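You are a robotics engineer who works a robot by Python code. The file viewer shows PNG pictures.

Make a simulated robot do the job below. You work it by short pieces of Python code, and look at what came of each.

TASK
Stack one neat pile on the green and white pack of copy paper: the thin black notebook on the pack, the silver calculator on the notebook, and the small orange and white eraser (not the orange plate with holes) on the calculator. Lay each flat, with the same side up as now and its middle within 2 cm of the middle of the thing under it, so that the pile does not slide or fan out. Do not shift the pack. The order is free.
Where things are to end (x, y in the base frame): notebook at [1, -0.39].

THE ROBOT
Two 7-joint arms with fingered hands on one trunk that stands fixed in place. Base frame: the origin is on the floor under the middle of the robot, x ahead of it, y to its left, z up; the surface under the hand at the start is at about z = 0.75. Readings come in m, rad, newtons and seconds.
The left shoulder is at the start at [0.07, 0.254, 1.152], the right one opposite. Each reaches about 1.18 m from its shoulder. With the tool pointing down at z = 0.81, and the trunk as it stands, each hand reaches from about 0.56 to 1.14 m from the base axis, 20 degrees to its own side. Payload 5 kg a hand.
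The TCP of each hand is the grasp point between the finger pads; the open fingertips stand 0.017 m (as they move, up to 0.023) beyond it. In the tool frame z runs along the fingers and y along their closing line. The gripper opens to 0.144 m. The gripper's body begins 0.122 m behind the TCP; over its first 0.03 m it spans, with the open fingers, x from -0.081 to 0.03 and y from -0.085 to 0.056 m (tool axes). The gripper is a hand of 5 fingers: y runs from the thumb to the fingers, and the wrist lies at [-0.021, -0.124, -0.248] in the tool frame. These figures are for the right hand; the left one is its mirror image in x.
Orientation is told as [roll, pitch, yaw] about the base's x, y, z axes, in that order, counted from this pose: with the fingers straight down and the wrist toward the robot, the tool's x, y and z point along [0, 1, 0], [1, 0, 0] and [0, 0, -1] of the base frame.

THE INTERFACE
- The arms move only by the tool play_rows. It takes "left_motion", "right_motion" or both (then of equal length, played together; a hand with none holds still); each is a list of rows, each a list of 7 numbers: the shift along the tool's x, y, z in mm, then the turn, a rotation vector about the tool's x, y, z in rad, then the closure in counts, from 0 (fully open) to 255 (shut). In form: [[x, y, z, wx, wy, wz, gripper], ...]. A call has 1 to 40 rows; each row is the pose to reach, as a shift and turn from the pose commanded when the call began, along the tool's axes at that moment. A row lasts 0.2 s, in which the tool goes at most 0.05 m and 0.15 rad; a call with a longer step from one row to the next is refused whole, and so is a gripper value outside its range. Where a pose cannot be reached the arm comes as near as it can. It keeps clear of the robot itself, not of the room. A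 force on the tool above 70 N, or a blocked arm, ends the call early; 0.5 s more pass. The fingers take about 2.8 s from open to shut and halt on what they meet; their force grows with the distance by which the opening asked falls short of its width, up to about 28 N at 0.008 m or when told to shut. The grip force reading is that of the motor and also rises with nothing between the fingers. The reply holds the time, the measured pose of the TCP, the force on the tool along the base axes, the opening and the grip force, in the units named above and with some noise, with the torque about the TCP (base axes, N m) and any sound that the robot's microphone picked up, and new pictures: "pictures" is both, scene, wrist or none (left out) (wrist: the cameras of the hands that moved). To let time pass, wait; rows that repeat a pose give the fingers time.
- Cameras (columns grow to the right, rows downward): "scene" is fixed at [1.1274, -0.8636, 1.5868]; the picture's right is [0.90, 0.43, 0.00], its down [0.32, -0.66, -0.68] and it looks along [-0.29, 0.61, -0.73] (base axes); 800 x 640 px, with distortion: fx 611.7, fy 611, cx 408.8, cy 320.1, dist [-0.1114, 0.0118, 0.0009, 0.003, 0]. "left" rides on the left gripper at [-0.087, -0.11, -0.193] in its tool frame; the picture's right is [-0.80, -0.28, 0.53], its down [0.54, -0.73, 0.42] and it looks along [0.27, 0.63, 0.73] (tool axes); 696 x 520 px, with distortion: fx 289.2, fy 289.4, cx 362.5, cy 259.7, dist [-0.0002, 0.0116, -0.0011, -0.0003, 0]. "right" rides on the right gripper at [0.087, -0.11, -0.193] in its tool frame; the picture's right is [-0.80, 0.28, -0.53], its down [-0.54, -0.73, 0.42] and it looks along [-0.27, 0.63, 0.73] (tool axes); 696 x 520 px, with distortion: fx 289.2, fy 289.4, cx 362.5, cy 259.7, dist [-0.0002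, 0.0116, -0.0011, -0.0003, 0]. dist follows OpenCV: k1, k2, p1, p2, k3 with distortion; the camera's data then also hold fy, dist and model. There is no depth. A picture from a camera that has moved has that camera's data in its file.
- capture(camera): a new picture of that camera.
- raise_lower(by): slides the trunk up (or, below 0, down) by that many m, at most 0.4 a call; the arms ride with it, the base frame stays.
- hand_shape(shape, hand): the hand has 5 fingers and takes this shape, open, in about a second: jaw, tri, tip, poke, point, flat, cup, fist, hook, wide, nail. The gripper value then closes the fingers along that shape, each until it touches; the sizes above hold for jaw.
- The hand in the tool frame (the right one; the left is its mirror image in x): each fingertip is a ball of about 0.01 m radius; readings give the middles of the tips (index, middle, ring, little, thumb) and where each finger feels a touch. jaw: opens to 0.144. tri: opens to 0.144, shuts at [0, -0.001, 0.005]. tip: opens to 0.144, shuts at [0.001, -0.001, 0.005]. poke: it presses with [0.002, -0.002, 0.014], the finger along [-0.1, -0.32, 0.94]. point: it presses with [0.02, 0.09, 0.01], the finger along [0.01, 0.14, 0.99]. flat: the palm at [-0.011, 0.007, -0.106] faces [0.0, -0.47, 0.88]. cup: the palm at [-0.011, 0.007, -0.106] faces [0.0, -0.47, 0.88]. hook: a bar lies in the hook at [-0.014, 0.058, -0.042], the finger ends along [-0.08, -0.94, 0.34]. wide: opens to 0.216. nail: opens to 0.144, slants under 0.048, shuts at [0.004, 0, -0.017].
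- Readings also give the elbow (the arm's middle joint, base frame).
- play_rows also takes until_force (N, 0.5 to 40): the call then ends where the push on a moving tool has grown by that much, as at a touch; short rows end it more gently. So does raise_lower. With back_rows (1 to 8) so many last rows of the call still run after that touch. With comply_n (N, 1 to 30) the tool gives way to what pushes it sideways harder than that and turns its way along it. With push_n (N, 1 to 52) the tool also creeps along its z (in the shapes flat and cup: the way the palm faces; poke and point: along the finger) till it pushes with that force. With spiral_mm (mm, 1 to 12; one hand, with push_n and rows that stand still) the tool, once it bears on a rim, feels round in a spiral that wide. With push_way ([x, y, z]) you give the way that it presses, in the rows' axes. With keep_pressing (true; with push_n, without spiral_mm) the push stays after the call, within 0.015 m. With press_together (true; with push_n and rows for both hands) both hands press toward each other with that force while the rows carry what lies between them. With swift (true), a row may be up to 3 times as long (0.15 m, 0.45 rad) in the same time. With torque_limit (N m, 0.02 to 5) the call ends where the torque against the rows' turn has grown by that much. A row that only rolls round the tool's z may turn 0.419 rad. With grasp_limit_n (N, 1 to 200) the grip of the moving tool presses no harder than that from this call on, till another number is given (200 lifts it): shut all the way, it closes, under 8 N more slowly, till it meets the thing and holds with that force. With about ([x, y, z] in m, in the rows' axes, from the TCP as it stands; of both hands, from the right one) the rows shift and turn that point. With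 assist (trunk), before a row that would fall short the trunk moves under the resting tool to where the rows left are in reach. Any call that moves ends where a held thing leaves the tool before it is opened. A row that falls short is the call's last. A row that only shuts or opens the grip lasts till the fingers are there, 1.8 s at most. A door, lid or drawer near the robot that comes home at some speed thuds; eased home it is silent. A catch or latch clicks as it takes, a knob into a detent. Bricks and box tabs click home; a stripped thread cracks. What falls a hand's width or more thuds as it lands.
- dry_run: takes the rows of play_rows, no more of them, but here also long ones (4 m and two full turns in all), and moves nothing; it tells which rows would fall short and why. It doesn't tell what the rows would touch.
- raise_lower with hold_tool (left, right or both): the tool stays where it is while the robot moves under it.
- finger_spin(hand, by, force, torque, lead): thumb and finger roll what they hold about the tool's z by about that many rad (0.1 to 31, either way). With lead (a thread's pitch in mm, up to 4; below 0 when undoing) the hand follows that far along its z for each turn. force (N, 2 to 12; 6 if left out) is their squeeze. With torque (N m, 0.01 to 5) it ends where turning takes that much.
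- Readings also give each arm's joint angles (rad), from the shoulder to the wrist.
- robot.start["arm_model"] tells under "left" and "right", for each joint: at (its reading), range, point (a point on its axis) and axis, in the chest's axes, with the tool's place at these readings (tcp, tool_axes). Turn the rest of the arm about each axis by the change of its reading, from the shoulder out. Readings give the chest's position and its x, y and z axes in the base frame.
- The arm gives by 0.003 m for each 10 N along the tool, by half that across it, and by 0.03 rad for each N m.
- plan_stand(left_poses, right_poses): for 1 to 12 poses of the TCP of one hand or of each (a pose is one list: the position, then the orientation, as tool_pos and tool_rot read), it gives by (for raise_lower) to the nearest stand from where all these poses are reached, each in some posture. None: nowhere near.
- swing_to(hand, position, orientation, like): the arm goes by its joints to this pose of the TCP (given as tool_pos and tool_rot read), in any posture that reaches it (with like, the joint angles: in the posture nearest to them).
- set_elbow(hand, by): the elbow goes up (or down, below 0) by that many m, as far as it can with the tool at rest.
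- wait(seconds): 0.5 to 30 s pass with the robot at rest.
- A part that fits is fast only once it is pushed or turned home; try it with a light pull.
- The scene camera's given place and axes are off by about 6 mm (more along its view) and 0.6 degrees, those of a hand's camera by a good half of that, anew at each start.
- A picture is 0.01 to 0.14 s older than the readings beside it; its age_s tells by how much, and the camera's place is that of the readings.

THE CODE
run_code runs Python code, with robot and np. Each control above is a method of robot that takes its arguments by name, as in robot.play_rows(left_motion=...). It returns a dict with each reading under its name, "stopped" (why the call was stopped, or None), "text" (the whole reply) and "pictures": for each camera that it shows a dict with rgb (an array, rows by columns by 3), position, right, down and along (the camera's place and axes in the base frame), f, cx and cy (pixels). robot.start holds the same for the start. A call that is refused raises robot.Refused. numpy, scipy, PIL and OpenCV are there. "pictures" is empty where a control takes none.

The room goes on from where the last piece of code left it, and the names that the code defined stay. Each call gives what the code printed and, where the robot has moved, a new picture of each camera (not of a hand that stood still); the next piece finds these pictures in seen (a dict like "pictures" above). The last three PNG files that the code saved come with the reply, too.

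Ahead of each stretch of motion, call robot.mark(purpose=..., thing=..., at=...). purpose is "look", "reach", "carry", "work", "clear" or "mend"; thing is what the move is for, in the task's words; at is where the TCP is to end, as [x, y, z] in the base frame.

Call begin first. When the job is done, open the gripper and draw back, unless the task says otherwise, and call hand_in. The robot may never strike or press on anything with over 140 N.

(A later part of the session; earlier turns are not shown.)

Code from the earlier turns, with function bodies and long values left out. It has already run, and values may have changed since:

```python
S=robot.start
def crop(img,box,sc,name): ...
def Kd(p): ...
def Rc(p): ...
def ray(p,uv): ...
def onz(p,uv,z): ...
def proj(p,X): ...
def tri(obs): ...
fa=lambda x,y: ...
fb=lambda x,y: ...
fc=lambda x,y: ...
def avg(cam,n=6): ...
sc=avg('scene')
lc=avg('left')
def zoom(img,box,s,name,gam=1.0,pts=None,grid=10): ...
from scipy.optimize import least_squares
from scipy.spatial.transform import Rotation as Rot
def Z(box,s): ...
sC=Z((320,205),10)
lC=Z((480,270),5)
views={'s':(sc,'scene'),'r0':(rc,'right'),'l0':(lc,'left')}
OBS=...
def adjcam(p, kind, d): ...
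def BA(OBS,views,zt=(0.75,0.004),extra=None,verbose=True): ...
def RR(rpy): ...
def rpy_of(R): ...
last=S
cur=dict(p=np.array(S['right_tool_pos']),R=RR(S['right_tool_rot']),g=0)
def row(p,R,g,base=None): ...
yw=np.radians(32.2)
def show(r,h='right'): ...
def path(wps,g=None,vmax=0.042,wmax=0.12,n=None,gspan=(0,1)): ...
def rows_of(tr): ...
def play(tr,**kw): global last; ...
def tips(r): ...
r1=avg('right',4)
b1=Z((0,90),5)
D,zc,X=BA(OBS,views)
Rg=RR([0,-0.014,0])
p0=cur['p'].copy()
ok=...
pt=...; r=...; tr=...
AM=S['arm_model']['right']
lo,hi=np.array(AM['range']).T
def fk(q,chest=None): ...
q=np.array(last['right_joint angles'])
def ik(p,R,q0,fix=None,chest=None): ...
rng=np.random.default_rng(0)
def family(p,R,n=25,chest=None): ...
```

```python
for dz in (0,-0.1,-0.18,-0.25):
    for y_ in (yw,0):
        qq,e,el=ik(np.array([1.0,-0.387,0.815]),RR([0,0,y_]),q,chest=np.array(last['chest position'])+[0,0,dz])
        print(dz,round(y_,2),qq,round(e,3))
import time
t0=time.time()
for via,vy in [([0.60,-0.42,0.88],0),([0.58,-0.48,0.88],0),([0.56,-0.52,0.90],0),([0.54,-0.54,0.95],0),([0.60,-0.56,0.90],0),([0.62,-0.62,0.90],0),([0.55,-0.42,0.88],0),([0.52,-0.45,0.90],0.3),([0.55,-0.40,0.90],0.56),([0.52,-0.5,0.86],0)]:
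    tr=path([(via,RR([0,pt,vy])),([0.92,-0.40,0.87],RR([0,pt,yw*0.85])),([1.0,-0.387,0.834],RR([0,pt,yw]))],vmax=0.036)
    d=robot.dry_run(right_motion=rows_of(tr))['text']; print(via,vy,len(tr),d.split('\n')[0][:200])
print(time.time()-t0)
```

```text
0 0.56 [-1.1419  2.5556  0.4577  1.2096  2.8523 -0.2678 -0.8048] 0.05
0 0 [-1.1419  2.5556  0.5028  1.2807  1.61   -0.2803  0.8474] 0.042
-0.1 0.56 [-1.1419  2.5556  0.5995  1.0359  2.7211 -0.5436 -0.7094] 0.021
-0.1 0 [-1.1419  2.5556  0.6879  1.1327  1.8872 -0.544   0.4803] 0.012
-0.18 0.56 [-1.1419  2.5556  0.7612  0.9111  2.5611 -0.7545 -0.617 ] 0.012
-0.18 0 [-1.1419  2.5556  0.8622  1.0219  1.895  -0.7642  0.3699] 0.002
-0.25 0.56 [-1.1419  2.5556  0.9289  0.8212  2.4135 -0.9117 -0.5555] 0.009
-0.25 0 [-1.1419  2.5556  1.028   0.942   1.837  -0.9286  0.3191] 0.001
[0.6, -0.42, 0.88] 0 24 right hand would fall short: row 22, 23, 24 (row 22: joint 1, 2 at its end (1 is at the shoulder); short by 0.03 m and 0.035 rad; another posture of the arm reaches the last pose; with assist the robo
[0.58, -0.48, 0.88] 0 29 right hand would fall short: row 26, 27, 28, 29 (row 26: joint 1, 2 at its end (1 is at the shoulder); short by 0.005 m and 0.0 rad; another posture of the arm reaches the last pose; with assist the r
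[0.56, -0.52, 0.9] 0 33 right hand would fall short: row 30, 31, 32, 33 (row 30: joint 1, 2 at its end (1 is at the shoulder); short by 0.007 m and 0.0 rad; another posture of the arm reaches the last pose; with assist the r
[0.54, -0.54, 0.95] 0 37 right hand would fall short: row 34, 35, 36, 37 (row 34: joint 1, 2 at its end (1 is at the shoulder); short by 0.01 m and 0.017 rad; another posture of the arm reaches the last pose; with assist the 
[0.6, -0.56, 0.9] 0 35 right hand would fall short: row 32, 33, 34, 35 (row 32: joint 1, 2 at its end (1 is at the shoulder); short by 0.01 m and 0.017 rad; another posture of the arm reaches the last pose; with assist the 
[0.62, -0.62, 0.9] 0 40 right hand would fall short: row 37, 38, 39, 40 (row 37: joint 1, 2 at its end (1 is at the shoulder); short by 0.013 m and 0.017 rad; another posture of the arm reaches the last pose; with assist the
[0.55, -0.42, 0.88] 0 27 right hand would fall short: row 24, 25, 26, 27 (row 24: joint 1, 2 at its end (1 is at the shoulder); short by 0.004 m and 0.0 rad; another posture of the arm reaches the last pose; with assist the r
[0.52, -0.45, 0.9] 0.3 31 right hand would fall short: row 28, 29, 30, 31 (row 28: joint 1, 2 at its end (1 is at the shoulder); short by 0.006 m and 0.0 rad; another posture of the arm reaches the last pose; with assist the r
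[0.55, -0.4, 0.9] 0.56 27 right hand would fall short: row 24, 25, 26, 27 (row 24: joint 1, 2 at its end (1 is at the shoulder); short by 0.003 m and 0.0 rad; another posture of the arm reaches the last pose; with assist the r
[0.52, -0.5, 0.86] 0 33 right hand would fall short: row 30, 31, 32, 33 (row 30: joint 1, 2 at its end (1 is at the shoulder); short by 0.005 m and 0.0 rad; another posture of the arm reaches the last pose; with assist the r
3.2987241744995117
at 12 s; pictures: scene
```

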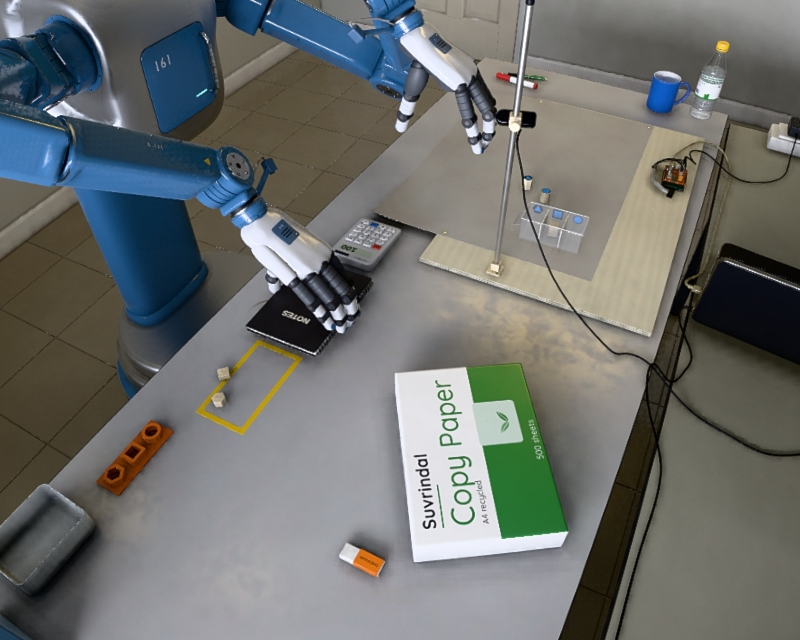

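```python
def jac(q):
    P,R,pts=fk(q); J=np.zeros((6,7))
    for i in range(7):
        dq=q.copy(); dq[i]+=1e-5; P2,R2,_=fk(dq)
        J[:3,i]=(P2-P)/1e-5; J[3:,i]=Rot.from_matrix(R2@R.T).as_rotvec()/1e-5
    return P,R,J
def follow(q,tr,W=np.ones(7),sub=3):
    q=q.copy(); out=[]
    for p,R,g in tr:
        for k in range(sub):
            P,Rq,J=jac(q); e=np.r_[p-P,Rot.from_matrix(R@Rq.T).as_rotvec()]
            Jw=J*W; q=q+W*(Jw.T@np.linalg.solve(Jw@Jw.T+1e-5*np.eye(6),e))
        out.append(q.copy())
    return np.array(out)
qs=np.array(S['right_joint angles']); ps=np.array(S['right_tool_pos'])
line=lambda a,b,n,ya=0,yb=0:[(np.array(a)+(np.array(b)-a)*t,RR([0,0,ya+(yb-ya)*t]),0) for t in np.linspace(0,1,n)]
t1=line(ps,[0.598,-0.29,0.9],20)+line([0.598,-0.29,0.9],[0.611,-0.225,0.825],8)
print(follow(qs,t1)[-1]); print(follow(qs,t1,np.array([1,1,0,1,1,1,1.]))[-1])
t2=line(ps,[1.0,-0.386,0.87],30,0,yw)
print(follow(qs,t2)[::5]); print(follow(qs,t2,np.array([1,1,0,1,1,1,1.]))[::5])
# j2 with j3 held, over places
for y_ in (0,yw):
  print('yaw',y_)
  for x in (0.55,0.6,0.7,0.8):
    print(x,[np.round(follow(q,line(cur['p'],[x,y,0.88],10,0,y_),np.array([1,1,0,1,1,1,1.]))[-1][:2],2).tolist() for y in (-0.35,-0.4,-0.45,-0.5,-0.55,-0.6)])
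```

```text
[-0.9541  2.3332  0.6188  2.3245  0.7702 -0.9408  1.8001]
[-0.9818  2.3076  0.656   2.3245  0.7758 -0.9646  1.7702]
[[-0.2676  1.1824  0.6447  2.2149  1.2002 -1.4753  0.3845]
 [-0.1188  1.5234  0.2224  2.072   1.3144 -1.0911  0.4469]
 [-0.5243  1.9653  0.3168  1.8979  1.5702 -0.6291  0.4154]
 [-0.8008  2.1281  0.5     1.6902  1.8096 -0.532   0.1857]
 [-1.047   2.249   0.7093  1.4396  2.0361 -0.5595 -0.1006]
 [-1.2696  2.3931  0.9146  1.1191  2.2201 -0.6646 -0.3907]]
[[-0.2877  1.1923  0.656   2.2149  1.2052 -1.4628  0.3894]
 [-0.5756  1.5548  0.656   2.0719  1.3281 -1.0559  0.4571]
 [-0.7513  1.8274  0.656   1.8978  1.4722 -0.7955  0.4028]
 [-0.89    2.0598  0.656   1.6902  1.7123 -0.6182  0.2162]
 [-1.0204  2.2698  0.656   1.4396  2.0894 -0.534  -0.1268]
 [-1.1647  2.4728  0.656   1.1192  2.5269 -0.5799 -0.5407]]
yaw 0
0.55 [[-0.75, 1.76], [-0.7, 1.6], [-0.63, 1.45], [-0.55, 1.31], [-0.44, 1.19], [-0.3, 1.07]]
0.6 [[-0.79, 1.89], [-0.75, 1.75], [-0.71, 1.63], [-0.66, 1.52], [-0.6, 1.43], [-0.54, 1.37]]
0.7 [[-0.86, 2.11], [-0.84, 2.01], [-0.82, 1.92], [-0.81, 1.84], [-0.79, 1.78], [-0.77, 1.73]]
0.8 [[-0.94, 2.31], [-0.94, 2.23], [-0.93, 2.15], [-0.93, 2.09], [-0.93, 2.05], [-0.94, 2.01]]
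yaw 0.5619960191421741
0.55 [[-0.72, 1.66], [-0.67, 1.53], [-0.6, 1.42], [-0.53, 1.33], [-0.45, 1.25], [-0.37, 1.19]]
0.6 [[-0.77, 1.8], [-0.74, 1.7], [-0.7, 1.6], [-0.66, 1.53], [-0.62, 1.48], [-0.59, 1.45]]
0.7 [[-0.87, 2.05], [-0.85, 1.97], [-0.84, 1.9], [-0.83, 1.85], [-0.83, 1.82], [-0.83, 1.8]]
0.8 [[-0.97, 2.27], [-0.97, 2.21], [-0.97, 2.15], [-0.98, 2.11], [-0.99, 2.09], [-1.02, 2.07]]
at 12 s; pictures: none, as the robot has not moved
```

```python
qa=follow(q,line(cur['p'],[0.62,-0.26,0.92],10))[-1]; pa=fk(qa)[0]
pb=np.array([0.98,-0.387,0.92])
for q0 in ([1.11,0.25,0.05,0.71,0.52,-1.37,-0.77],[1.13,0.38,-0.33,0.71,0.87,-1.28,-0.66],[1.24,0.53,-0.88,0.71,1.32,-1.11,-0.57],[1.48,0.6,-1.63,0.71,1.95,-0.88,-0.59],[1.7,0.5,-2.3,0.71,2.6,-0.7,-0.8]):
    qb,e,_=ik(pb,RR([0,0,yw]),np.array(q0))
    dev=[];tilt=[];zs=[]
    for t in np.linspace(0,1,21):
        P,R,_=fk(qa+(qb-qa)*t); u=(pb-pa)/np.linalg.norm(pb-pa)
        dev.append(np.linalg.norm(np.cross(P-pa,u))); tilt.append(np.degrees(np.arccos(-R[2,2]))); zs.append(P[2])
    print(np.round(qb,2),'dev',round(max(dev),2),'tilt',round(max(tilt)),'z',round(min(zs),2),round(max(zs),2))
def swivel(q,dz,steps=200):
    # null-space motion that lowers the elbow
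    q=q.copy(); P0_,R0_,pts=fk(q); z0=pts[3][2]; out=[q.copy()]
    for i in range(steps):
        P,R,J=jac(q); n=np.linalg.svd(J)[2][-1]
        z=fk(q)[2][3][2]
        if fk(q+n*1e-3)[2][3][2]>z: n=-n
        q2=q+n*0.03; P,R,J=jac(q2); q2=q2+np.linalg.pinv(J)@np.r_[P0_-P,Rot.from_matrix(R0_@R.T).as_rotvec()]
        if (q2<lo).any() or (q2>hi).any(): break
        q=q2; out.append(q.copy())
        if z-z0<dz: break
    return q,fk(q)[2][3],z0
for via,vy in [([0.55,-0.42,0.86],0),([0.55,-0.45,0.86],0),([0.55,-0.45,0.86],0.3),([0.57,-0.48,0.86],0),([0.58,-0.5,0.86],0),([0.6,-0.5,0.86],0),([0.6,-0.55,0.86],0),([0.62,-0.58,0.86],0),([0.52,-0.40,0.86],0),([0.52,-0.40,0.86],0.3)]:
    qv=follow(q,line(cur['p'],via,10,0,vy))[-1]
    for dz in (-0.2,-0.3):
        q2,el,z0=swivel(qv,dz)
        qe=follow(q2,line(via,[1.0,-0.387,0.834],25,vy,yw))[-1]
        print(via,vy,np.round(qv[:3],2),round(z0,2),'->',np.round(q2,2),np.round(el,2),'end',np.round(qe[:3],2))
```

```text
code16:9: RuntimeWarning: invalid value encountered in arccos
  dev.append(np.linalg.norm(np.cross(P-pa,u))); tilt.append(np.degrees(np.arccos(-R[2,2]))); zs.append(P[2])
Traceback (most recent call last):
  File "code16", line 10, in <module>
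    print(np.round(qb,2),'dev',round(max(dev),2),'tilt',round(max(tilt)),'z',round(min(zs),2),round(max(zs),2))
                                                        ~~~~~^^^^^^^^^^^
ValueError: cannot convert float NaN to integer
at 12 s; pictures: none, as the robot has not moved
```

```python
for q0 in ([1.11,0.25,0.05,0.71,0.52,-1.37,-0.77],[1.13,0.38,-0.33,0.71,0.87,-1.28,-0.66],[1.24,0.53,-0.88,0.71,1.32,-1.11,-0.57],[1.48,0.6,-1.63,0.71,1.95,-0.88,-0.59],[1.7,0.5,-2.3,0.71,2.6,-0.7,-0.8]):
    qb,e,_=ik(pb,RR([0,0,yw]),np.array(q0))
    dev=[];tilt=[];zs=[]
    for t in np.linspace(0,1,21):
        P,R,_=fk(qa+(qb-qa)*t); u=(pb-pa)/np.linalg.norm(pb-pa)
        dev.append(np.linalg.norm(np.cross(P-pa,u))); tilt.append(np.degrees(np.arccos(np.clip(-R[2,2],-1,1)))); zs.append(P[2])
    print(np.round(qb,2),'dev',round(max(dev),2),'tilt',round(max(tilt)),'z',round(min(zs),2),round(max(zs),2))
def swivel(q,dz,steps=200):
    q=q.copy(); P0_,R0_,pts=fk(q); z0=pts[3][2]
    for i in range(steps):
        P,R,J=jac(q); n=np.linalg.svd(J)[2][-1]
        z=fk(q)[2][3][2]
        if fk(q+n*1e-3)[2][3][2]>z: n=-n
        q2=q+n*0.04; P,R,J=jac(q2); q2=q2+np.linalg.pinv(J)@np.r_[P0_-P,Rot.from_matrix(R0_@R.T).as_rotvec()]
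        if (q2<lo).any() or (q2>hi).any(): break
        q=q2
        if z-z0<dz: break
    return q,fk(q)[2][3],z0
for via,vy in [([0.55,-0.42,0.86],0),([0.55,-0.45,0.86],0),([0.55,-0.45,0.86],0.3),([0.57,-0.48,0.86],0),([0.58,-0.5,0.86],0),([0.6,-0.5,0.86],0),([0.6,-0.55,0.86],0),([0.62,-0.58,0.86],0),([0.52,-0.40,0.86],0),([0.52,-0.40,0.86],0.3)]:
    qv=follow(q,line(cur['p'],via,10,0,vy))[-1]
    for dz in (-0.2,-0.3):
        q2,el,z0=swivel(qv,dz)
        qe=follow(q2,line(via,[1.0,-0.387,0.834],25,vy,yw))[-1]
        print(via,vy,np.round(qv[:3],2),round(z0,2),'->',np.round(q2,2),np.round(el,2),'end',np.round(qe[:3],2))
```

```text
[ 1.15  0.27  0.04  0.88  0.52 -1.56 -0.68] dev 0.56 tilt 26 z 0.86 1.13
[ 1.18  0.43 -0.33  0.88  0.87 -1.45 -0.55] dev 0.49 tilt 18 z 0.85 1.08
[ 1.32  0.6  -0.88  0.88  1.32 -1.24 -0.44] dev 0.43 tilt 11 z 0.83 1.02
[ 1.63  0.68 -1.66  0.88  1.9  -0.96 -0.45] dev 0.38 tilt 23 z 0.76 0.97
[ 1.9   0.58 -2.36  0.88  2.58 -0.76 -0.66] dev 0.34 tilt 41 z 0.68 0.94
[0.55, -0.42, 0.86] 0 [-0.07  1.74 -0.14] 1.23 -> [ 2.45  1.6  -2.56  2.37  0.97 -1.08  0.93] [ 0.1  -0.72  1.14] end [ 1.62  0.58 -1.96]
[0.55, -0.42, 0.86] 0 [-0.07  1.74 -0.14] 1.23 -> [ 2.45  1.6  -2.56  2.37  0.97 -1.08  0.93] [ 0.1  -0.72  1.14] end [ 1.62  0.58 -1.96]
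[0.55, -0.45, 0.86] 0 [ 0.1   1.8  -0.35] 1.25 -> [ 2.49  1.7  -2.56  2.34  1.01 -1.11  0.79] [ 0.07 -0.72  1.1 ] end [ 1.63  0.58 -1.97]
[0.55, -0.45, 0.86] 0 [ 0.1   1.8  -0.35] 1.25 -> [ 2.49  1.7  -2.56  2.34  1.01 -1.11  0.79] [ 0.07 -0.72  1.1 ] end [ 1.63  0.58 -1.97]
[0.55, -0.45, 0.86] 0.3 [-0.13  2.11 -0.33] 1.38 -> [ 0.98  1.67 -1.13  2.26  1.27 -0.82  0.42] [ 0.07 -0.72  1.17] end [ 1.32  0.57 -1.07]
[0.55, -0.45, 0.86] 0.3 [-0.13  2.11 -0.33] 1.38 -> [ 2.53  1.74 -2.55  2.26  1.24 -1.02  0.34] [ 0.06 -0.72  1.09] end [ 1.64  0.57 -2.01]
[0.57, -0.48, 0.86] 0 [ 0.04  1.84 -0.32] 1.27 -> [ 2.49  1.69 -2.54  2.25  1.06 -1.07  0.71] [ 0.07 -0.72  1.11] end [ 1.63  0.58 -1.97]
[0.57, -0.48, 0.86] 0 [ 0.04  1.84 -0.32] 1.27 -> [ 2.49  1.69 -2.54  2.25  1.06 -1.07  0.71] [ 0.07 -0.72  1.11] end [ 1.63  0.58 -1.97]
[0.58, -0.5, 0.86] 0 [ 0.02  1.87 -0.32] 1.28 -> [ 2.52  1.7  -2.57  2.2   1.09 -1.06  0.65] [ 0.07 -0.72  1.1 ] end [ 1.63  0.58 -1.98]
[0.58, -0.5, 0.86] 0 [ 0.02  1.87 -0.32] 1.28 -> [ 2.52  1.7  -2.57  2.2   1.09 -1.06  0.65] [ 0.07 -0.72  1.1 ] end [ 1.63  0.58 -1.98]
[0.6, -0.5, 0.86] 0 [-0.11  1.86 -0.18] 1.28 -> [ 2.47  1.62 -2.55  2.16  1.1  -0.99  0.69] [ 0.09 -0.72  1.13] end [ 1.62  0.58 -1.97]
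[0.6, -0.5, 0.86] 0 [-0.11  1.86 -0.18] 1.28 -> [ 2.47  1.62 -2.55  2.16  1.1  -0.99  0.69] [ 0.09 -0.72  1.13] end [ 1.62  0.58 -1.97]
[0.6, -0.55, 0.86] 0 [-0.03  1.93 -0.33] 1.31 -> [ 2.53  1.71 -2.55  2.08  1.16 -1.02  0.51] [ 0.07 -0.72  1.1 ] end [ 1.63  0.58 -1.99]
[0.6, -0.55, 0.86] 0 [-0.03  1.93 -0.33] 1.31 -> [ 2.53  1.71 -2.55  2.08  1.16 -1.02  0.51] [ 0.07 -0.72  1.1 ] end [ 1.63  0.58 -1.99]
[0.62, -0.58, 0.86] 0 [-0.12  1.96 -0.28] 1.32 -> [ 2.52  1.67 -2.56  1.99  1.22 -0.97  0.44] [ 0.08 -0.72  1.12] end [ 1.63  0.58 -2.  ]
[0.62, -0.58, 0.86] 0 [-0.12  1.96 -0.28] 1.32 -> [ 2.52  1.67 -2.56  1.99  1.22 -0.97  0.44] [ 0.08 -0.72  1.12] end [ 1.63  0.58 -2.  ]
[0.52, -0.4, 0.86] 0 [ 0.02  1.78 -0.25] 1.24 -> [ 2.44  1.65 -2.54  2.46  0.94 -1.14  0.96] [ 0.08 -0.72  1.12] end [ 1.62  0.58 -1.96]
[0.52, -0.4, 0.86] 0 [ 0.02  1.78 -0.25] 1.24 -> [ 2.44  1.65 -2.54  2.46  0.94 -1.14  0.96] [ 0.08 -0.72  1.12] end [ 1.62  0.58 -1.96]
[0.52, -0.4, 0.86] 0.3 [-0.05  1.99 -0.31] 1.33 -> [ 2.    1.67 -2.1   2.39  1.15 -0.95  0.55] [ 0.07 -0.72  1.13] end [ 1.57  0.6  -1.81]
[0.52, -0.4, 0.86] 0.3 [-0.05  1.99 -0.31] 1.33 -> [ 2.49  1.73 -2.55  2.39  1.15 -1.04  0.5 ] [ 0.06 -0.72  1.09] end [ 1.63  0.58 -1.99]
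at 12 s; pictures: none, as the robot has not moved
```

```python
AP=np.array(AM['point']); AX=np.array(AM['axis']); AX/=np.linalg.norm(AX,axis=1)[:,None]; AT=np.array(AM['at'])
KX=[np.array([[0,-a[2],a[1]],[a[2],0,-a[0]],[-a[1],a[0],0]]) for a in AX]; KX2=[k@k for k in KX]
TA=np.array(AM['tool_axes']).T; u_,_,v_=np.linalg.svd(TA); TA=u_@v_; TC=np.array(AM['tcp']); I3=np.eye(3)
CH=np.array(last['chest position'])+[0.003,-0.002,-0.004]
def fj(q):
    R=I3;t=np.zeros(3);ps=np.zeros((7,3));ax=np.zeros((7,3))
    for i in range(7):
        ps[i]=R@AP[i]+t; ax[i]=R@AX[i]; d=q[i]-AT[i]
        Ri=I3+np.sin(d)*KX[i]+(1-np.cos(d))*KX2[i]; t=R@(AP[i]-Ri@AP[i])+t; R=R@Ri
    P=R@TC+t
    return P+CH,R@TA,np.r_[np.cross(ax,P-ps).T,ax.T],ps+CH
def fol(q,tr,sub=2):
    q=np.array(q,float); out=[]; pp,Rp,_,_=fj(q)
    for p,R,g in tr:
        for k in range(sub+1):
            P,Rq,J,_=fj(q); E=R@Rq.T; e=np.r_[p-P,0.5*(E[2,1]-E[1,2]),0.5*(E[0,2]-E[2,0]),0.5*(E[1,0]-E[0,1])]
            if k<sub: e=e/(sub-k)
            q=q+J.T@np.linalg.solve(J@J.T+1e-5*np.eye(6),e)
        out.append(q.copy())
    return np.array(out)
def mk(via):
    return path([(v[:3],RR([0,pt,v[3]])) for v in via]+[([0.94,-0.40,0.87],RR([0,pt,yw*0.9])),([1.0,-0.387,0.834],RR([0,pt,yw]))],vmax=0.040)
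res=[]; t0=time.time()
while time.time()-t0<40:
    nv=rng.integers(1,3)
    via=[np.r_[rng.uniform([0.45,-0.68,0.85],[0.8,-0.25,1.1]),rng.uniform(-0.7,0.9)] for k in range(nv)]
    tr=mk(via)
    if len(tr)>48: continue
    Q=fol(q,tr)
    res.append((len(tr),Q[-1,0]>0,via,Q))
good=sorted([r_ for r_ in res if r_[1]],key=lambda a:a[0]); print(len(res),len(good))
for n_,_,via,Q in good[:12]:
    tr=mk(via)
    d=robot.dry_run(right_motion=rows_of(tr[-40:] if len(tr)<=40 else tr[1::2]+tr[-1:]))['text'].split('\n')[0][:70]
    print(n_,np.round(via,2).tolist(),np.round(Q[-1],2),'maxstep',np.abs(np.diff(Q,axis=0)).max().round(2),d)
```

```text
2069 117
28 [[0.61, -0.35, 0.93, 0.08], [0.52, -0.44, 0.97, -0.19]] [ 1.17  0.49 -0.61  0.77  1.11 -1.22 -0.57] maxstep 0.41 every row is in reach
29 [[0.53, -0.42, 0.98, 0.15]] [ 1.18  0.49 -0.63  0.77  1.12 -1.22 -0.57] maxstep 0.32 right hand would fall short: row 27, 28, 29 (row 27: joint 1, 2 at its
29 [[0.51, -0.55, 0.95, 0.61], [0.55, -0.61, 0.96, 0.62]] [ 1.18  0.5  -0.64  0.77  1.14 -1.21 -0.56] maxstep 0.61 every row is in reach
29 [[0.45, -0.37, 0.93, 0.18]] [ 1.19  0.51 -0.69  0.77  1.18 -1.19 -0.56] maxstep 0.42 right hand would fall short: row 4, 5, 6, 7, 8, 9, 10, 11, 12, 27, 28,
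30 [[0.55, -0.45, 0.93, -0.21], [0.52, -0.53, 0.89, 0.22]] [ 1.17  0.48 -0.6   0.77  1.1  -1.22 -0.57] maxstep 0.35 every row is in reach
30 [[0.54, -0.51, 0.91, -0.16]] [ 1.17  0.48 -0.58  0.77  1.09 -1.23 -0.57] maxstep 0.51 right hand would fall short: row 28, 29, 30 (row 28: joint 1, 2 at its
30 [[0.46, -0.25, 0.89, 0.03], [0.51, -0.4, 0.92, 0.6]] [ 1.17  0.48 -0.6   0.77  1.1  -1.22 -0.57] maxstep 0.55 right hand would fall short: row 3, 4, 5, 6, 7, 8, 9, 10, 11, 28, 29, 
31 [[0.48, -0.35, 0.99, -0.09], [0.46, -0.44, 0.99, 0.03]] [ 1.18  0.49 -0.62  0.77  1.12 -1.22 -0.57] maxstep 0.4 right hand would fall short: row 5, 6, 7, 8, 9, 10, 11, 12, 13, 14 (ro
31 [[0.5, -0.47, 0.95, 0.03]] [ 1.17  0.49 -0.62  0.77  1.12 -1.22 -0.57] maxstep 0.43 right hand would fall short: row 28, 29, 30, 31 (row 28: joint 1, 2, 5
31 [[0.58, -0.46, 1.0, 0.2], [0.8, -0.63, 0.91, 0.77]] [ 1.18  0.5  -0.64  0.77  1.14 -1.21 -0.56] maxstep 0.22 every row is in reach
31 [[0.61, -0.53, 0.9, -0.05], [0.63, -0.58, 0.86, 0.46]] [ 1.18  0.49 -0.63  0.77  1.13 -1.21 -0.57] maxstep 0.32 every row is in reach
32 [[0.58, -0.32, 0.95, 0.39], [0.6, -0.61, 0.98, 0.84]] [ 1.18  0.5  -0.65  0.77  1.15 -1.21 -0.56] maxstep 0.29 every row is in reach
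at 12 s; pictures: scene
```

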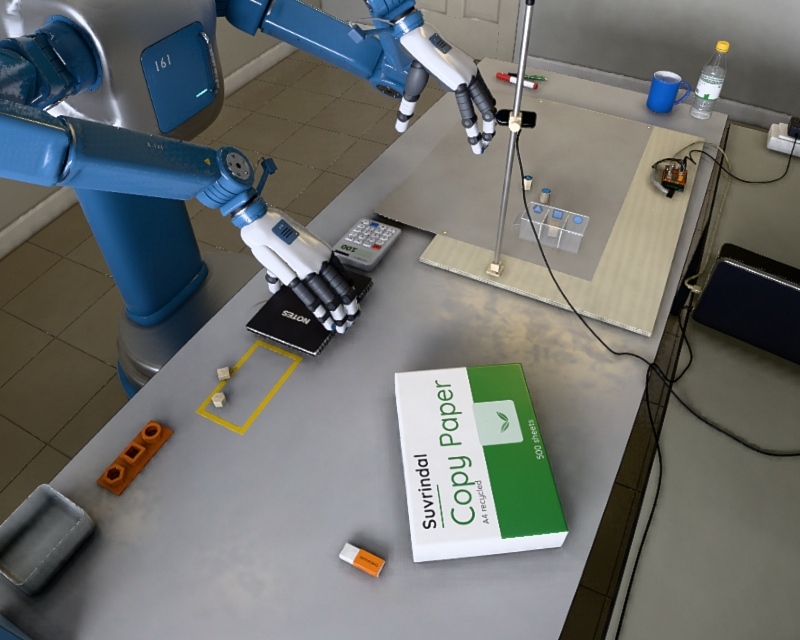

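```python
def mk2(v1,v2,z,vmax=0.036):
    return path([([0.608,-0.26,0.84],RR([0,pt,0.0])),([v1[0],v1[1],z],RR([0,pt,yw*v1[2]])),([v2[0],v2[1],z],RR([0,pt,yw*v2[2]])),([0.96,-0.43,0.868],RR([0,pt,yw])),([1.0,-0.387,0.834],RR([0,pt,yw]))],vmax=vmax)
out=[]
for z in (0.88,0.92):
  for v1 in [(0.58,-0.44,0.2),(0.60,-0.48,0.3),(0.58,-0.50,0.3),(0.62,-0.54,0.4)]:
    for v2 in [(0.68,-0.52,0.7),(0.72,-0.56,0.8),(0.74,-0.60,0.8),(0.78,-0.62,0.9)]:
        tr=mk2(v1,v2,z); Q=fol(q,tr)
        if len(tr)>40: continue
        d=robot.dry_run(right_motion=rows_of(tr))['text'].split('\n')[0][:22]
        print(z,v1,v2,len(tr),np.round(Q[-1,:3],2),np.abs(np.diff(Q,axis=0)).max().round(2),d)
```

```text
0.88 (0.58, -0.44, 0.2) (0.68, -0.52, 0.7) 25 [-1.44  2.58  0.94] 0.29 right hand would fall 
0.88 (0.58, -0.44, 0.2) (0.72, -0.56, 0.8) 26 [-1.42  2.59  0.89] 0.26 right hand would fall 
0.88 (0.58, -0.44, 0.2) (0.74, -0.6, 0.8) 27 [-1.41  2.59  0.86] 0.29 every row is in reach
0.88 (0.58, -0.44, 0.2) (0.78, -0.62, 0.9) 28 [-1.41  2.6   0.84] 0.29 every row is in reach
0.88 (0.6, -0.48, 0.3) (0.68, -0.52, 0.7) 24 [-1.44  2.58  0.94] 0.31 right hand would fall 
0.88 (0.6, -0.48, 0.3) (0.72, -0.56, 0.8) 25 [-1.42  2.59  0.89] 0.27 right hand would fall 
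0.88 (0.6, -0.48, 0.3) (0.74, -0.6, 0.8) 27 [-1.41  2.59  0.86] 0.27 right hand would fall 
0.88 (0.6, -0.48, 0.3) (0.78, -0.62, 0.9) 28 [-1.4   2.6   0.83] 0.25 right hand would fall 
0.88 (0.58, -0.5, 0.3) (0.68, -0.52, 0.7) 27 [-1.44  2.58  0.95] 0.34 right hand would fall 
0.88 (0.58, -0.5, 0.3) (0.72, -0.56, 0.8) 28 [-1.42  2.59  0.89] 0.39 every row is in reach
0.88 (0.58, -0.5, 0.3) (0.74, -0.6, 0.8) 28 [-1.41  2.59  0.86] 0.41 right hand would fall 
0.88 (0.58, -0.5, 0.3) (0.78, -0.62, 0.9) 30 [-1.42  2.59  0.87] 0.63 every row is in reach
0.88 (0.62, -0.54, 0.4) (0.68, -0.52, 0.7) 28 [-1.44  2.57  0.95] 0.35 every row is in reach
0.88 (0.62, -0.54, 0.4) (0.72, -0.56, 0.8) 27 [-1.42  2.59  0.89] 0.34 right hand would fall 
0.88 (0.62, -0.54, 0.4) (0.74, -0.6, 0.8) 27 [-1.41  2.59  0.86] 0.33 right hand would fall 
0.88 (0.62, -0.54, 0.4) (0.78, -0.62, 0.9) 29 [-1.4   2.6   0.82] 0.28 right hand would fall 
0.92 (0.58, -0.44, 0.2) (0.68, -0.52, 0.7) 25 [-1.43  2.58  0.91] 0.33 right hand would fall 
0.92 (0.58, -0.44, 0.2) (0.72, -0.56, 0.8) 26 [-1.44  2.57  0.96] 0.78 right hand would fall 
0.92 (0.58, -0.44, 0.2) (0.74, -0.6, 0.8) 28 [-1.41  2.6   0.84] 0.39 right hand would fall 
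0.92 (0.58, -0.44, 0.2) (0.78, -0.62, 0.9) 29 [-1.4   2.6   0.82] 0.55 right hand would fall 
0.92 (0.6, -0.48, 0.3) (0.68, -0.52, 0.7) 25 [-1.44  2.58  0.95] 0.44 every row is in reach
0.92 (0.6, -0.48, 0.3) (0.72, -0.56, 0.8) 26 [-1.42  2.59  0.89] 0.35 every row is in reach
0.92 (0.6, -0.48, 0.3) (0.74, -0.6, 0.8) 28 [-1.41  2.59  0.85] 0.32 every row is in reach
0.92 (0.6, -0.48, 0.3) (0.78, -0.62, 0.9) 29 [-1.4   2.6   0.83] 0.35 every row is in reach
0.92 (0.58, -0.5, 0.3) (0.68, -0.52, 0.7) 27 [ 1.13  0.41 -0.36] 0.94 every row is in reach
0.92 (0.58, -0.5, 0.3) (0.72, -0.56, 0.8) 28 [ 1.25  0.56 -0.9 ] 0.72 every row is in reach
0.92 (0.58, -0.5, 0.3) (0.74, -0.6, 0.8) 29 [ 1.19  0.51 -0.69] 0.39 every row is in reach
0.92 (0.58, -0.5, 0.3) (0.78, -0.62, 0.9) 30 [ 1.15  0.46 -0.51] 0.57 every row is in reach
0.92 (0.62, -0.54, 0.4) (0.68, -0.52, 0.7) 28 [-1.44  2.58  0.94] 0.42 right hand would fall 
0.92 (0.62, -0.54, 0.4) (0.72, -0.56, 0.8) 27 [-1.42  2.59  0.87] 0.39 right hand would fall 
0.92 (0.62, -0.54, 0.4) (0.74, -0.6, 0.8) 28 [-1.42  2.59  0.87] 0.52 right hand would fall 
0.92 (0.62, -0.54, 0.4) (0.78, -0.62, 0.9) 29 [-1.4   2.6   0.82] 0.35 right hand would fall
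at 12 s; pictures: scene
```

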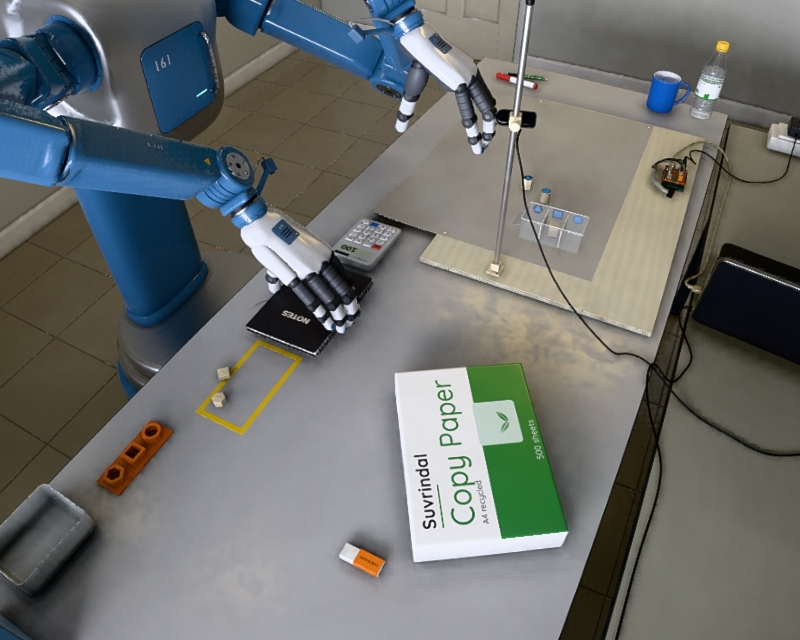

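```python
def mk3(v1,v2,z,vmax=0.033):
    return path([([0.606,-0.26,0.84],RR([0,pt,0.0])),([v1[0],v1[1],z],RR([0,pt,yw*v1[2]])),([v2[0],v2[1],z],RR([0,pt,yw*v2[2]])),([0.95,-0.43,0.88],RR([0,pt,yw])),([1.0,-0.387,0.848],RR([0,pt,yw]))],vmax=vmax)
best=None
for v1,v2,z in [((0.58,-0.49,0.3),(0.73,-0.58,0.8),0.93),((0.58,-0.5,0.3),(0.74,-0.6,0.8),0.92),((0.58,-0.5,0.3),(0.74,-0.6,0.8),0.93),((0.58,-0.48,0.3),(0.73,-0.58,0.8),0.94)]:
    tr=mk3(v1,v2,z); Q=fol(q,tr)
    d=robot.dry_run(right_motion=rows_of(tr))['text'].split('\n')[0][:22]
    ms=np.abs(np.diff(Q,axis=0)).max()
    print(len(tr),np.round(Q[-1,:3],2),ms.round(2),d)
    if d.startswith('every') and Q[-1,0]>0 and (best is None or ms<best[0]): best=(ms,tr)
if best:
    r=play(best[1]); print(tips(r))
```

```text
30 [ 1.19  0.49 -0.62] 0.32 every row is in reach
31 [ 1.2   0.51 -0.68] 0.35 every row is in reach
31 [ 1.19  0.49 -0.63] 0.28 every row is in reach
30 [ 1.18  0.48 -0.58] 0.4 every row is in reach
stopped : None
time : 20.8
right_tool_pos : [1.0027, -0.388, 0.8509]
right_tool_rot : [-0.001, -0.009, 0.558]
right_contact_force : [-0.3, 0.0, -2.6]
right_ft_torque : [0.01, -0.02, 0.06]
right_opening : 0.1553
right_gripper_force : 20.1
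right_shape : wide
right_fingertips : [[0.0092, 0.0859, 0.0006], [-0.0166, 0.0873, 0.0021], [-0.0392, 0.0859, -0.0006], [-0.0625, 0.0824, -0.0278], [0.0001, -0.0842, 0.0008]]
right_touch : [[0.0086, 0.0786, 0.0009], [-0.0155, 0.0783, 0.0021], [-0.0393, 0.0789, 0.0024], None, [-0.0006, -0.0767, 0.0011]]
right_joint angles : [1.176, 0.476, -0.543, 0.799, 1.045, -1.267, -0.557]
right_elbow : [0.4733, -0.4528, 1.0157]
right joints allow a turn about the tool's z of : [2.094, -0.175]
trunk travel left (down, up) : [-0.25, 0.69]
chest position : [0.0081, -0.0012, 1.1526]
[[ 1.0707 -0.3347  0.8511]
 [ 1.0856 -0.3559  0.8496]
 [ 1.0963 -0.3758  0.8523]
 [ 1.1055 -0.3975  0.8795]
 [ 0.9312 -0.4325  0.8493]]
at 21 s; pictures: scene, right
```

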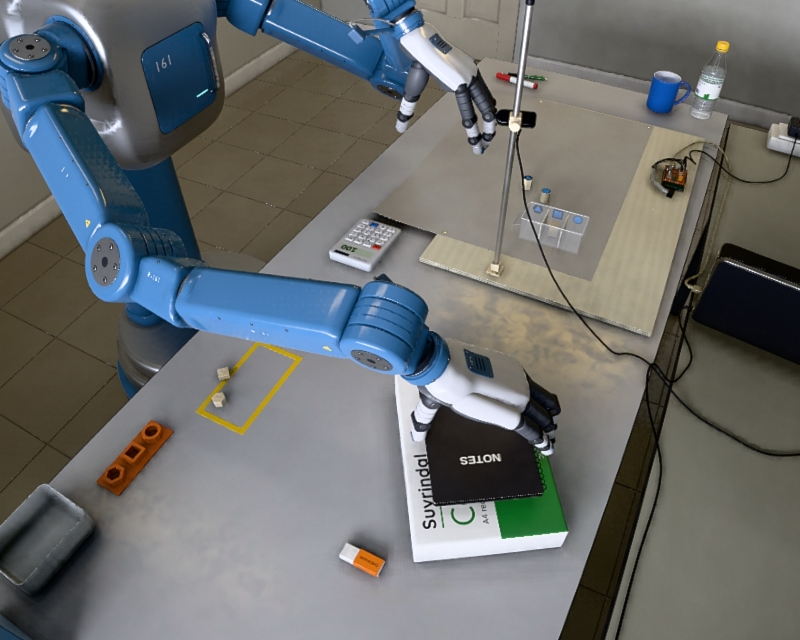

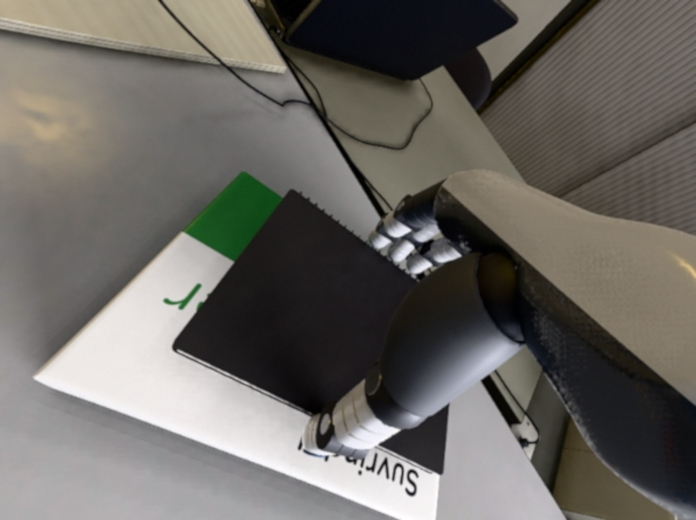

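```python
r2=avg('right',4)
zoom(r2['rgb'],(20,160,320,400),4,'a.png',0.8)
zoom(r2['rgb'],(380,380,480,520),6,'b.png',0.8)
r2A=adjcam(r2,'right',D['right'])
for n in ('pA','pG1','pB'): print(n,proj(r2A,X[n]))
```

```text
pA [[243.1668 170.076 ]]
pG1 [[180.6701 231.7681]]
pB [[ 29.611  378.7115]]
at 21 s; pictures: a.png, b.png
```

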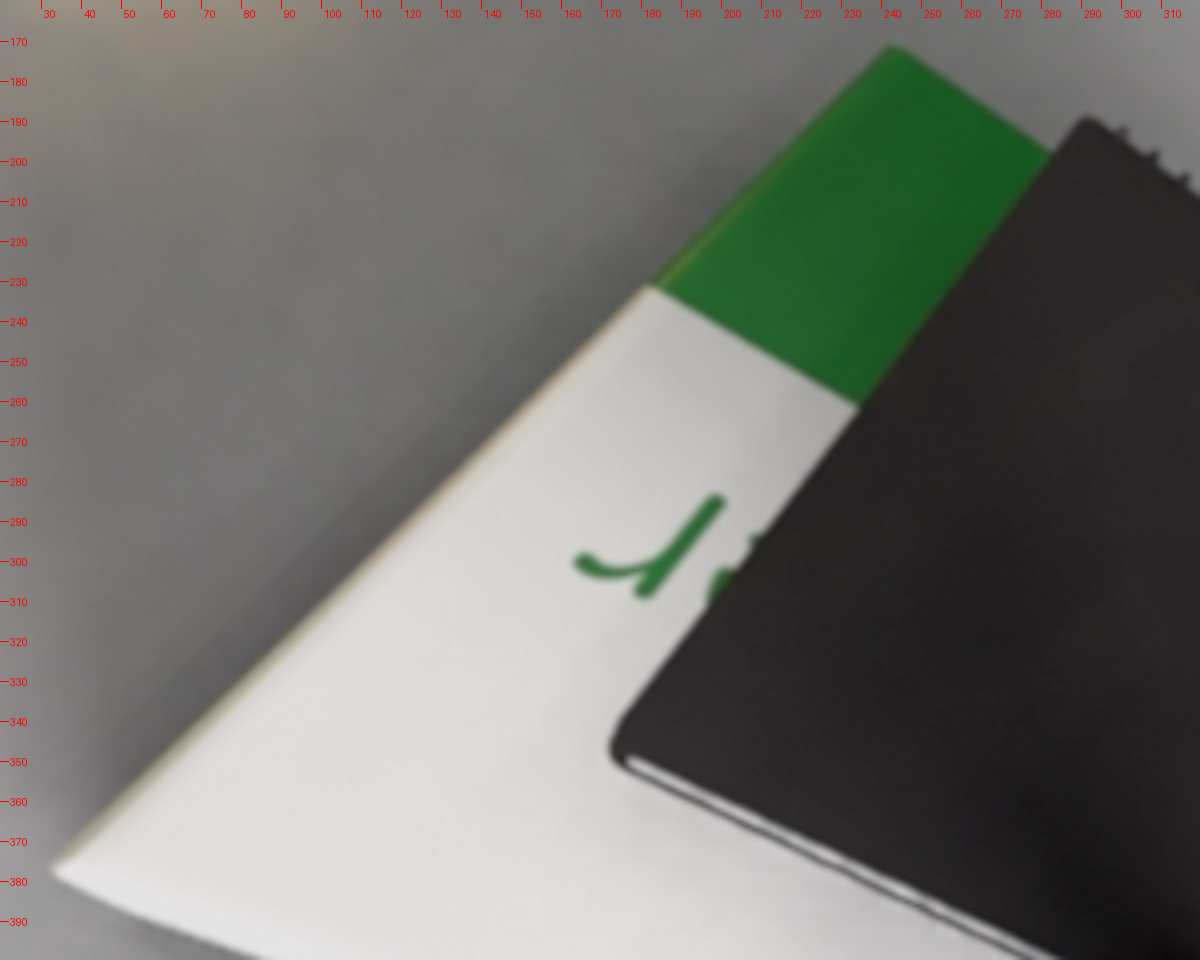

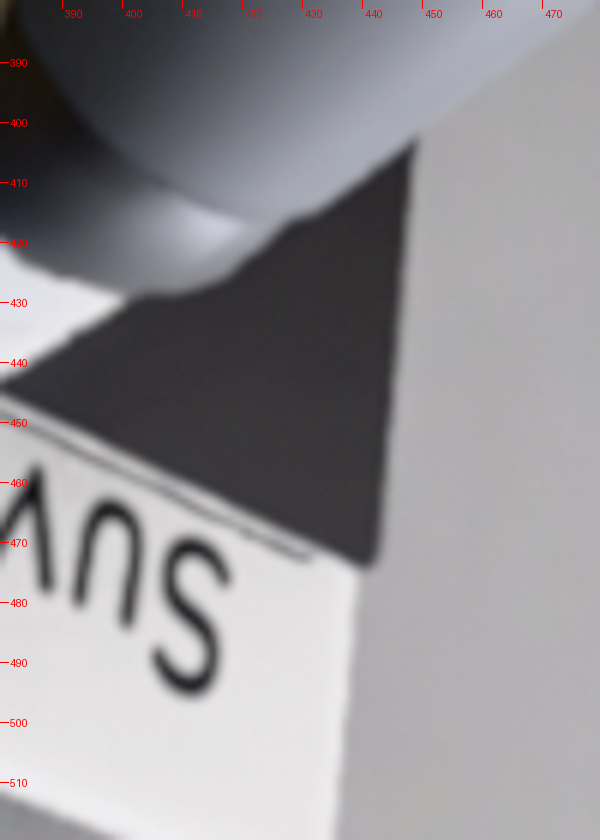

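```python
a2=Z((20,160),4); b2=Z((380,380),6)
views['r2']=(r2,'right')
for k,v in {'pA':a2(895,42),'pG1':a2(654,287),'pB':a2(55,868)}.items(): OBS[k][1]['r2']=v
D,zc,X=BA(OBS,views,zt=(0.7508,0.001),verbose=False); print(D,zc)
r2A=adjcam(r2,'right',D['right']); scA=adjcam(sc,'scene',D['scene'])
pc=(X['pB']+X['pD'])/2; print('pack',pc,X['pA'],X['pB'],X['pD'],np.degrees(np.arctan2(*(X['pA']-X['pB'])[1::-1])),np.degrees(np.arctan2(*(X['pA']-X['pD'])[1::-1]))-90)
ztop=last['right_tool_pos'][2]+(zc['n']-0.7622)
FL=onz(r2A,a2(1087,111),ztop); NL=onz(r2A,a2(600,742),ztop); NR=onz(r2A,b2(377,578),ztop)
print(FL,NL,NR,'centre',(FL+NR)/2,np.linalg.norm(FL-NL),np.linalg.norm(NL-NR),np.degrees(np.arctan2(*(FL-NL)[1::-1])),np.degrees(np.arctan2(*(NL-NR)[1::-1]))-90)
for n in ('red','blue','disp1','disp2','disp3','disp4','k0','k8','k9','e1','e2','sheet','board'): print(n,X[n])
```

```text
res nFL r1 [-1.052   0.0781]
 res sheet s [-1.0098  0.0423]
{'scene': array([ 0.0068, -0.0096, -0.0099,  0.0039, -0.0023, -0.0023]), 'right': array([-0.0052,  0.0035,  0.0004, -0.0024,  0.0004,  0.0021]), 'left': array([0.001 , 0.0026, 0.0086, 0.0006, 0.0007, 0.0022])} {'n': np.float64(0.7630721127348489), 'p': np.float64(0.8031102569906483), 't': np.float64(0.7512934095945459)}
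pack [ 1.0006 -0.385   0.8031] [ 1.0106 -0.2036  0.803 ] [ 0.8335 -0.3152  0.8032] [ 1.1677 -0.4547  0.803 ] 32.24038222855811 32.03470450757669
[ 1.0117 -0.2612  0.8518] [ 0.8847 -0.3396  0.8518] [ 0.9909 -0.5124  0.8518] centre [ 1.0013 -0.3868  0.8518] 0.14931850297546503 0.2027482985466535 31.694933235328264 31.581282843447738
red [ 0.6326 -0.014   0.7707]
blue [0.5902 0.0529 0.7684]
disp1 [ 0.6385 -0.0538  0.7714]
disp2 [ 0.638  -0.0346  0.7712]
disp3 [ 0.5626 -0.0348  0.7716]
disp4 [ 0.5627 -0.0539  0.7712]
k0 [0.6327 0.0537 0.7686]
k8 [0.6113 0.0031 0.7704]
k9 [0.5899 0.0029 0.7712]
e1 [ 0.9167 -0.5868  0.7628]
e2 [ 0.9183 -0.6082  0.7633]
sheet [0.5644 0.0871 0.7705]
board [0.7249 0.0001 0.7656]
at 21 s; pictures: none, as the robot has not moved
```

```python
cur['p']=np.array(last['right_tool_pos']); cur['R']=RR(last['right_tool_rot'])
Rp=RR([0,-0.011,0.566])
r=play(path([([1.0012,-0.3873,0.822],Rp)],vmax=0.014))
tr=[(cur['p']-[0,0,0.0015*i],Rp,102) for i in range(1,11)]
r=play(tr,until_force=3.0); print(tips(r))
```

```text
stopped : None
time : 22.2
right_tool_pos : [0.9994, -0.3867, 0.8205]
right_tool_rot : [-0.002, -0.016, 0.565]
right_contact_force : [0.0, 0.3, -2.0]
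right_ft_torque : [0.03, 0.03, 0.02]
right_opening : 0.1553
right_gripper_force : 19.8
right_shape : wide
right_fingertips : [[0.0092, 0.0859, 0.0006], [-0.0166, 0.0873, 0.0021], [-0.0392, 0.0859, -0.0006], [-0.0625, 0.0824, -0.0278], [0.0001, -0.0842, 0.0008]]
right_touch : [[0.0083, 0.0797, 0.0007], [-0.0159, 0.0792, 0.0022], [-0.0388, 0.0788, 0.0014], None, [-0.0002, -0.0763, 0.0006]]
right_joint angles : [1.138, 0.473, -0.532, 0.799, 1.051, -1.232, -0.581]
right_elbow : [0.4692, -0.4504, 1.001]
right joints allow a turn about the tool's z of : [2.094, -0.175]
trunk travel left (down, up) : [-0.25, 0.69]
chest position : [0.0081, -0.0012, 1.1526]
stopped : stopped in row 6 (right hand): the force on the tool changed by as much as was asked; the commanded pose now lies on the row's line, as far along as the tool got
time : 24.0
right_tool_pos : [0.9996, -0.3857, 0.8166]
right_tool_rot : [-0.003, -0.015, 0.565]
right_contact_force : [-0.1, 0.7, -2.1]
right_ft_torque : [-0.1, 0.05, -0.01]
right_opening : 0.1542
right_gripper_force : 20.0
right_shape : wide
right_fingertips : [[0.009, 0.0854, 0.0023], [-0.0166, 0.0873, 0.0021], [-0.0376, 0.0861, -0.001], [-0.0625, 0.0824, -0.0278], [0.0001, -0.0842, 0.0008]]
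right_touch : [[0.0092, 0.0791, 0.0024], [-0.016, 0.0792, 0.0019], [-0.0383, 0.0788, 0.0022], None, [-0.0008, -0.0758, 0.0007]]
right_joint angles : [1.134, 0.471, -0.534, 0.792, 1.047, -1.227, -0.585]
right_elbow : [0.4663, -0.45, 1.0007]
right joints allow a turn about the tool's z of : [2.094, -0.175]
trunk travel left (down, up) : [-0.25, 0.69]
chest position : [0.0079, -0.0011, 1.1526]
stopped in row 6 (right hand) : the force on the tool changed by as much as was asked; the commanded pose now lies on the row's line, as far along as the tool got
[[ 1.0669 -0.3324  0.8156]
 [ 1.0822 -0.353   0.8159]
 [ 1.0924 -0.3714  0.819 ]
 [ 1.1023 -0.3945  0.8458]
 [ 0.9285 -0.4307  0.8145]]
at 24 s; pictures: scene, right
```

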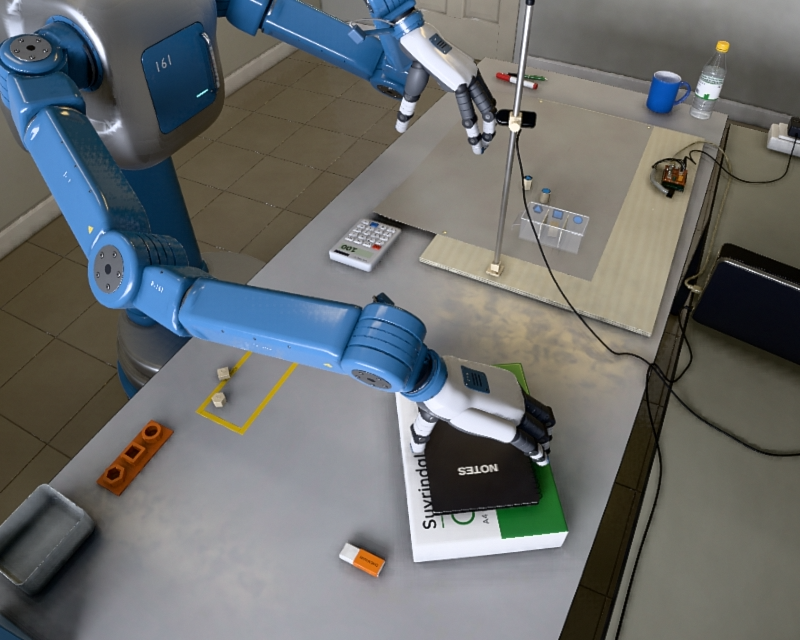

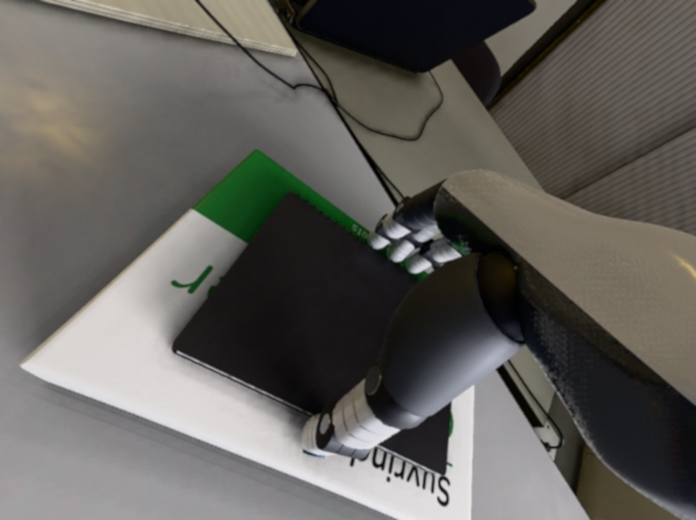

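```python
r1A=adjcam(r1,'right',D['right']); lcA=adjcam(lc,'left',D['left'])
# outline of the calculator
print('far side (top edge)',onz(r1A,b1(110,120),0.766),onz(r1A,b1(975,608),0.770))
print('near side',onz(r1A,b1(0,915),0.760),onz(r1A,b1(500,1122),0.760))
print('near side L',onz(lcA,lC(470,1205),0.758),onz(lcA,lC(1078,1040),0.760))
print('display end bottom',onz(scA,sC(110,540),0.7525),onz(scA,sC(480,672),0.7525),onz(r1A,b1(600,1105),0.7525),onz(r1A,b1(985,712),0.7525))
print('key end',onz(scA,sC(430,135),0.765),onz(scA,sC(800,238),0.765),onz(lcA,lC(128,710),0.760),onz(lcA,lC(400,1180),0.760))
q=np.array(last['right_joint angles'])
save=dict(cur)
cur['g']=55
trA=path([([0.997,-0.385,0.855],RR([0,0,yw])),([0.85,-0.31,0.875],RR([0,0,yw*.65])),([0.65,-0.14,0.865],RR([0,0,yw*0.1])),([0.60,-0.003,0.82],RR([0,0,0]))],g=112,gspan=(0.25,0.9))
Q=fol(q,trA); print(len(trA),Q[-1],fj(Q[-1])[3][3])
print(robot.dry_run(right_motion=rows_of(trA))['text'])
cur.update(p=trA[-1][0],R=trA[-1][1])
trB=path([([0.60,-0.003,0.765],RR([0,0,0]))])
cur.update(p=trB[-1][0],R=trB[-1][1])
trC=path([([0.60,-0.01,0.80],RR([0,0,0])),([0.66,-0.14,0.865],RR([0,0,yw*0.15])),([0.92,-0.34,0.885],RR([0,0,yw*.85])),([1.0,-0.386,0.86],RR([0,0,yw]))])
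cur.update(save)
Q=fol(q,trA+trB+trC); print(Q[-1])
allr=(trA+trB)[1::2]+trB[-1:]+trC[1::2]+trC[-1:]
print(len(allr),robot.dry_run(right_motion=rows_of(allr))['text'])
```

```text
far side (top edge) [0.6481 0.0623 0.766 ] [ 0.651  -0.0656  0.77  ]
near side [ 0.5485 -0.0127  0.76  ] [ 0.5497 -0.0679  0.76  ]
near side L [0.5495 0.0619 0.758 ] [ 0.5491 -0.0412  0.76  ]
display end bottom [ 0.5552 -0.072   0.7525] [ 0.6445 -0.0736  0.7525] [ 0.5583 -0.0736  0.7525] [ 0.644  -0.0742  0.7525]
key end [0.5556 0.0639 0.765 ] [0.6456 0.0674 0.765 ] [0.6433 0.0709 0.76  ] [0.5557 0.0709 0.76  ]
19 [ 0.7247  0.3131 -0.9153  2.2049  0.2817 -1.988   1.0461] [ 0.3923 -0.373   0.8248]
every row is in reach
right fingertips at the last pose, as now bent (base frame): [[0.684, 0.005, 0.817], [0.685, -0.02, 0.817], [0.684, -0.042, 0.82], [0.68, -0.066, 0.847], [0.514, -0.005, 0.818]]
[ 1.1964  0.4693 -0.5622  0.7696  1.0572 -1.2773 -0.5614]
22 every row is in reach
right fingertips at the last pose, as now bent (base frame): [[1.067, -0.332, 0.858], [1.082, -0.353, 0.858], [1.093, -0.372, 0.861], [1.102, -0.394, 0.888], [0.929, -0.431, 0.858]]
at 24 s; pictures: scene
```

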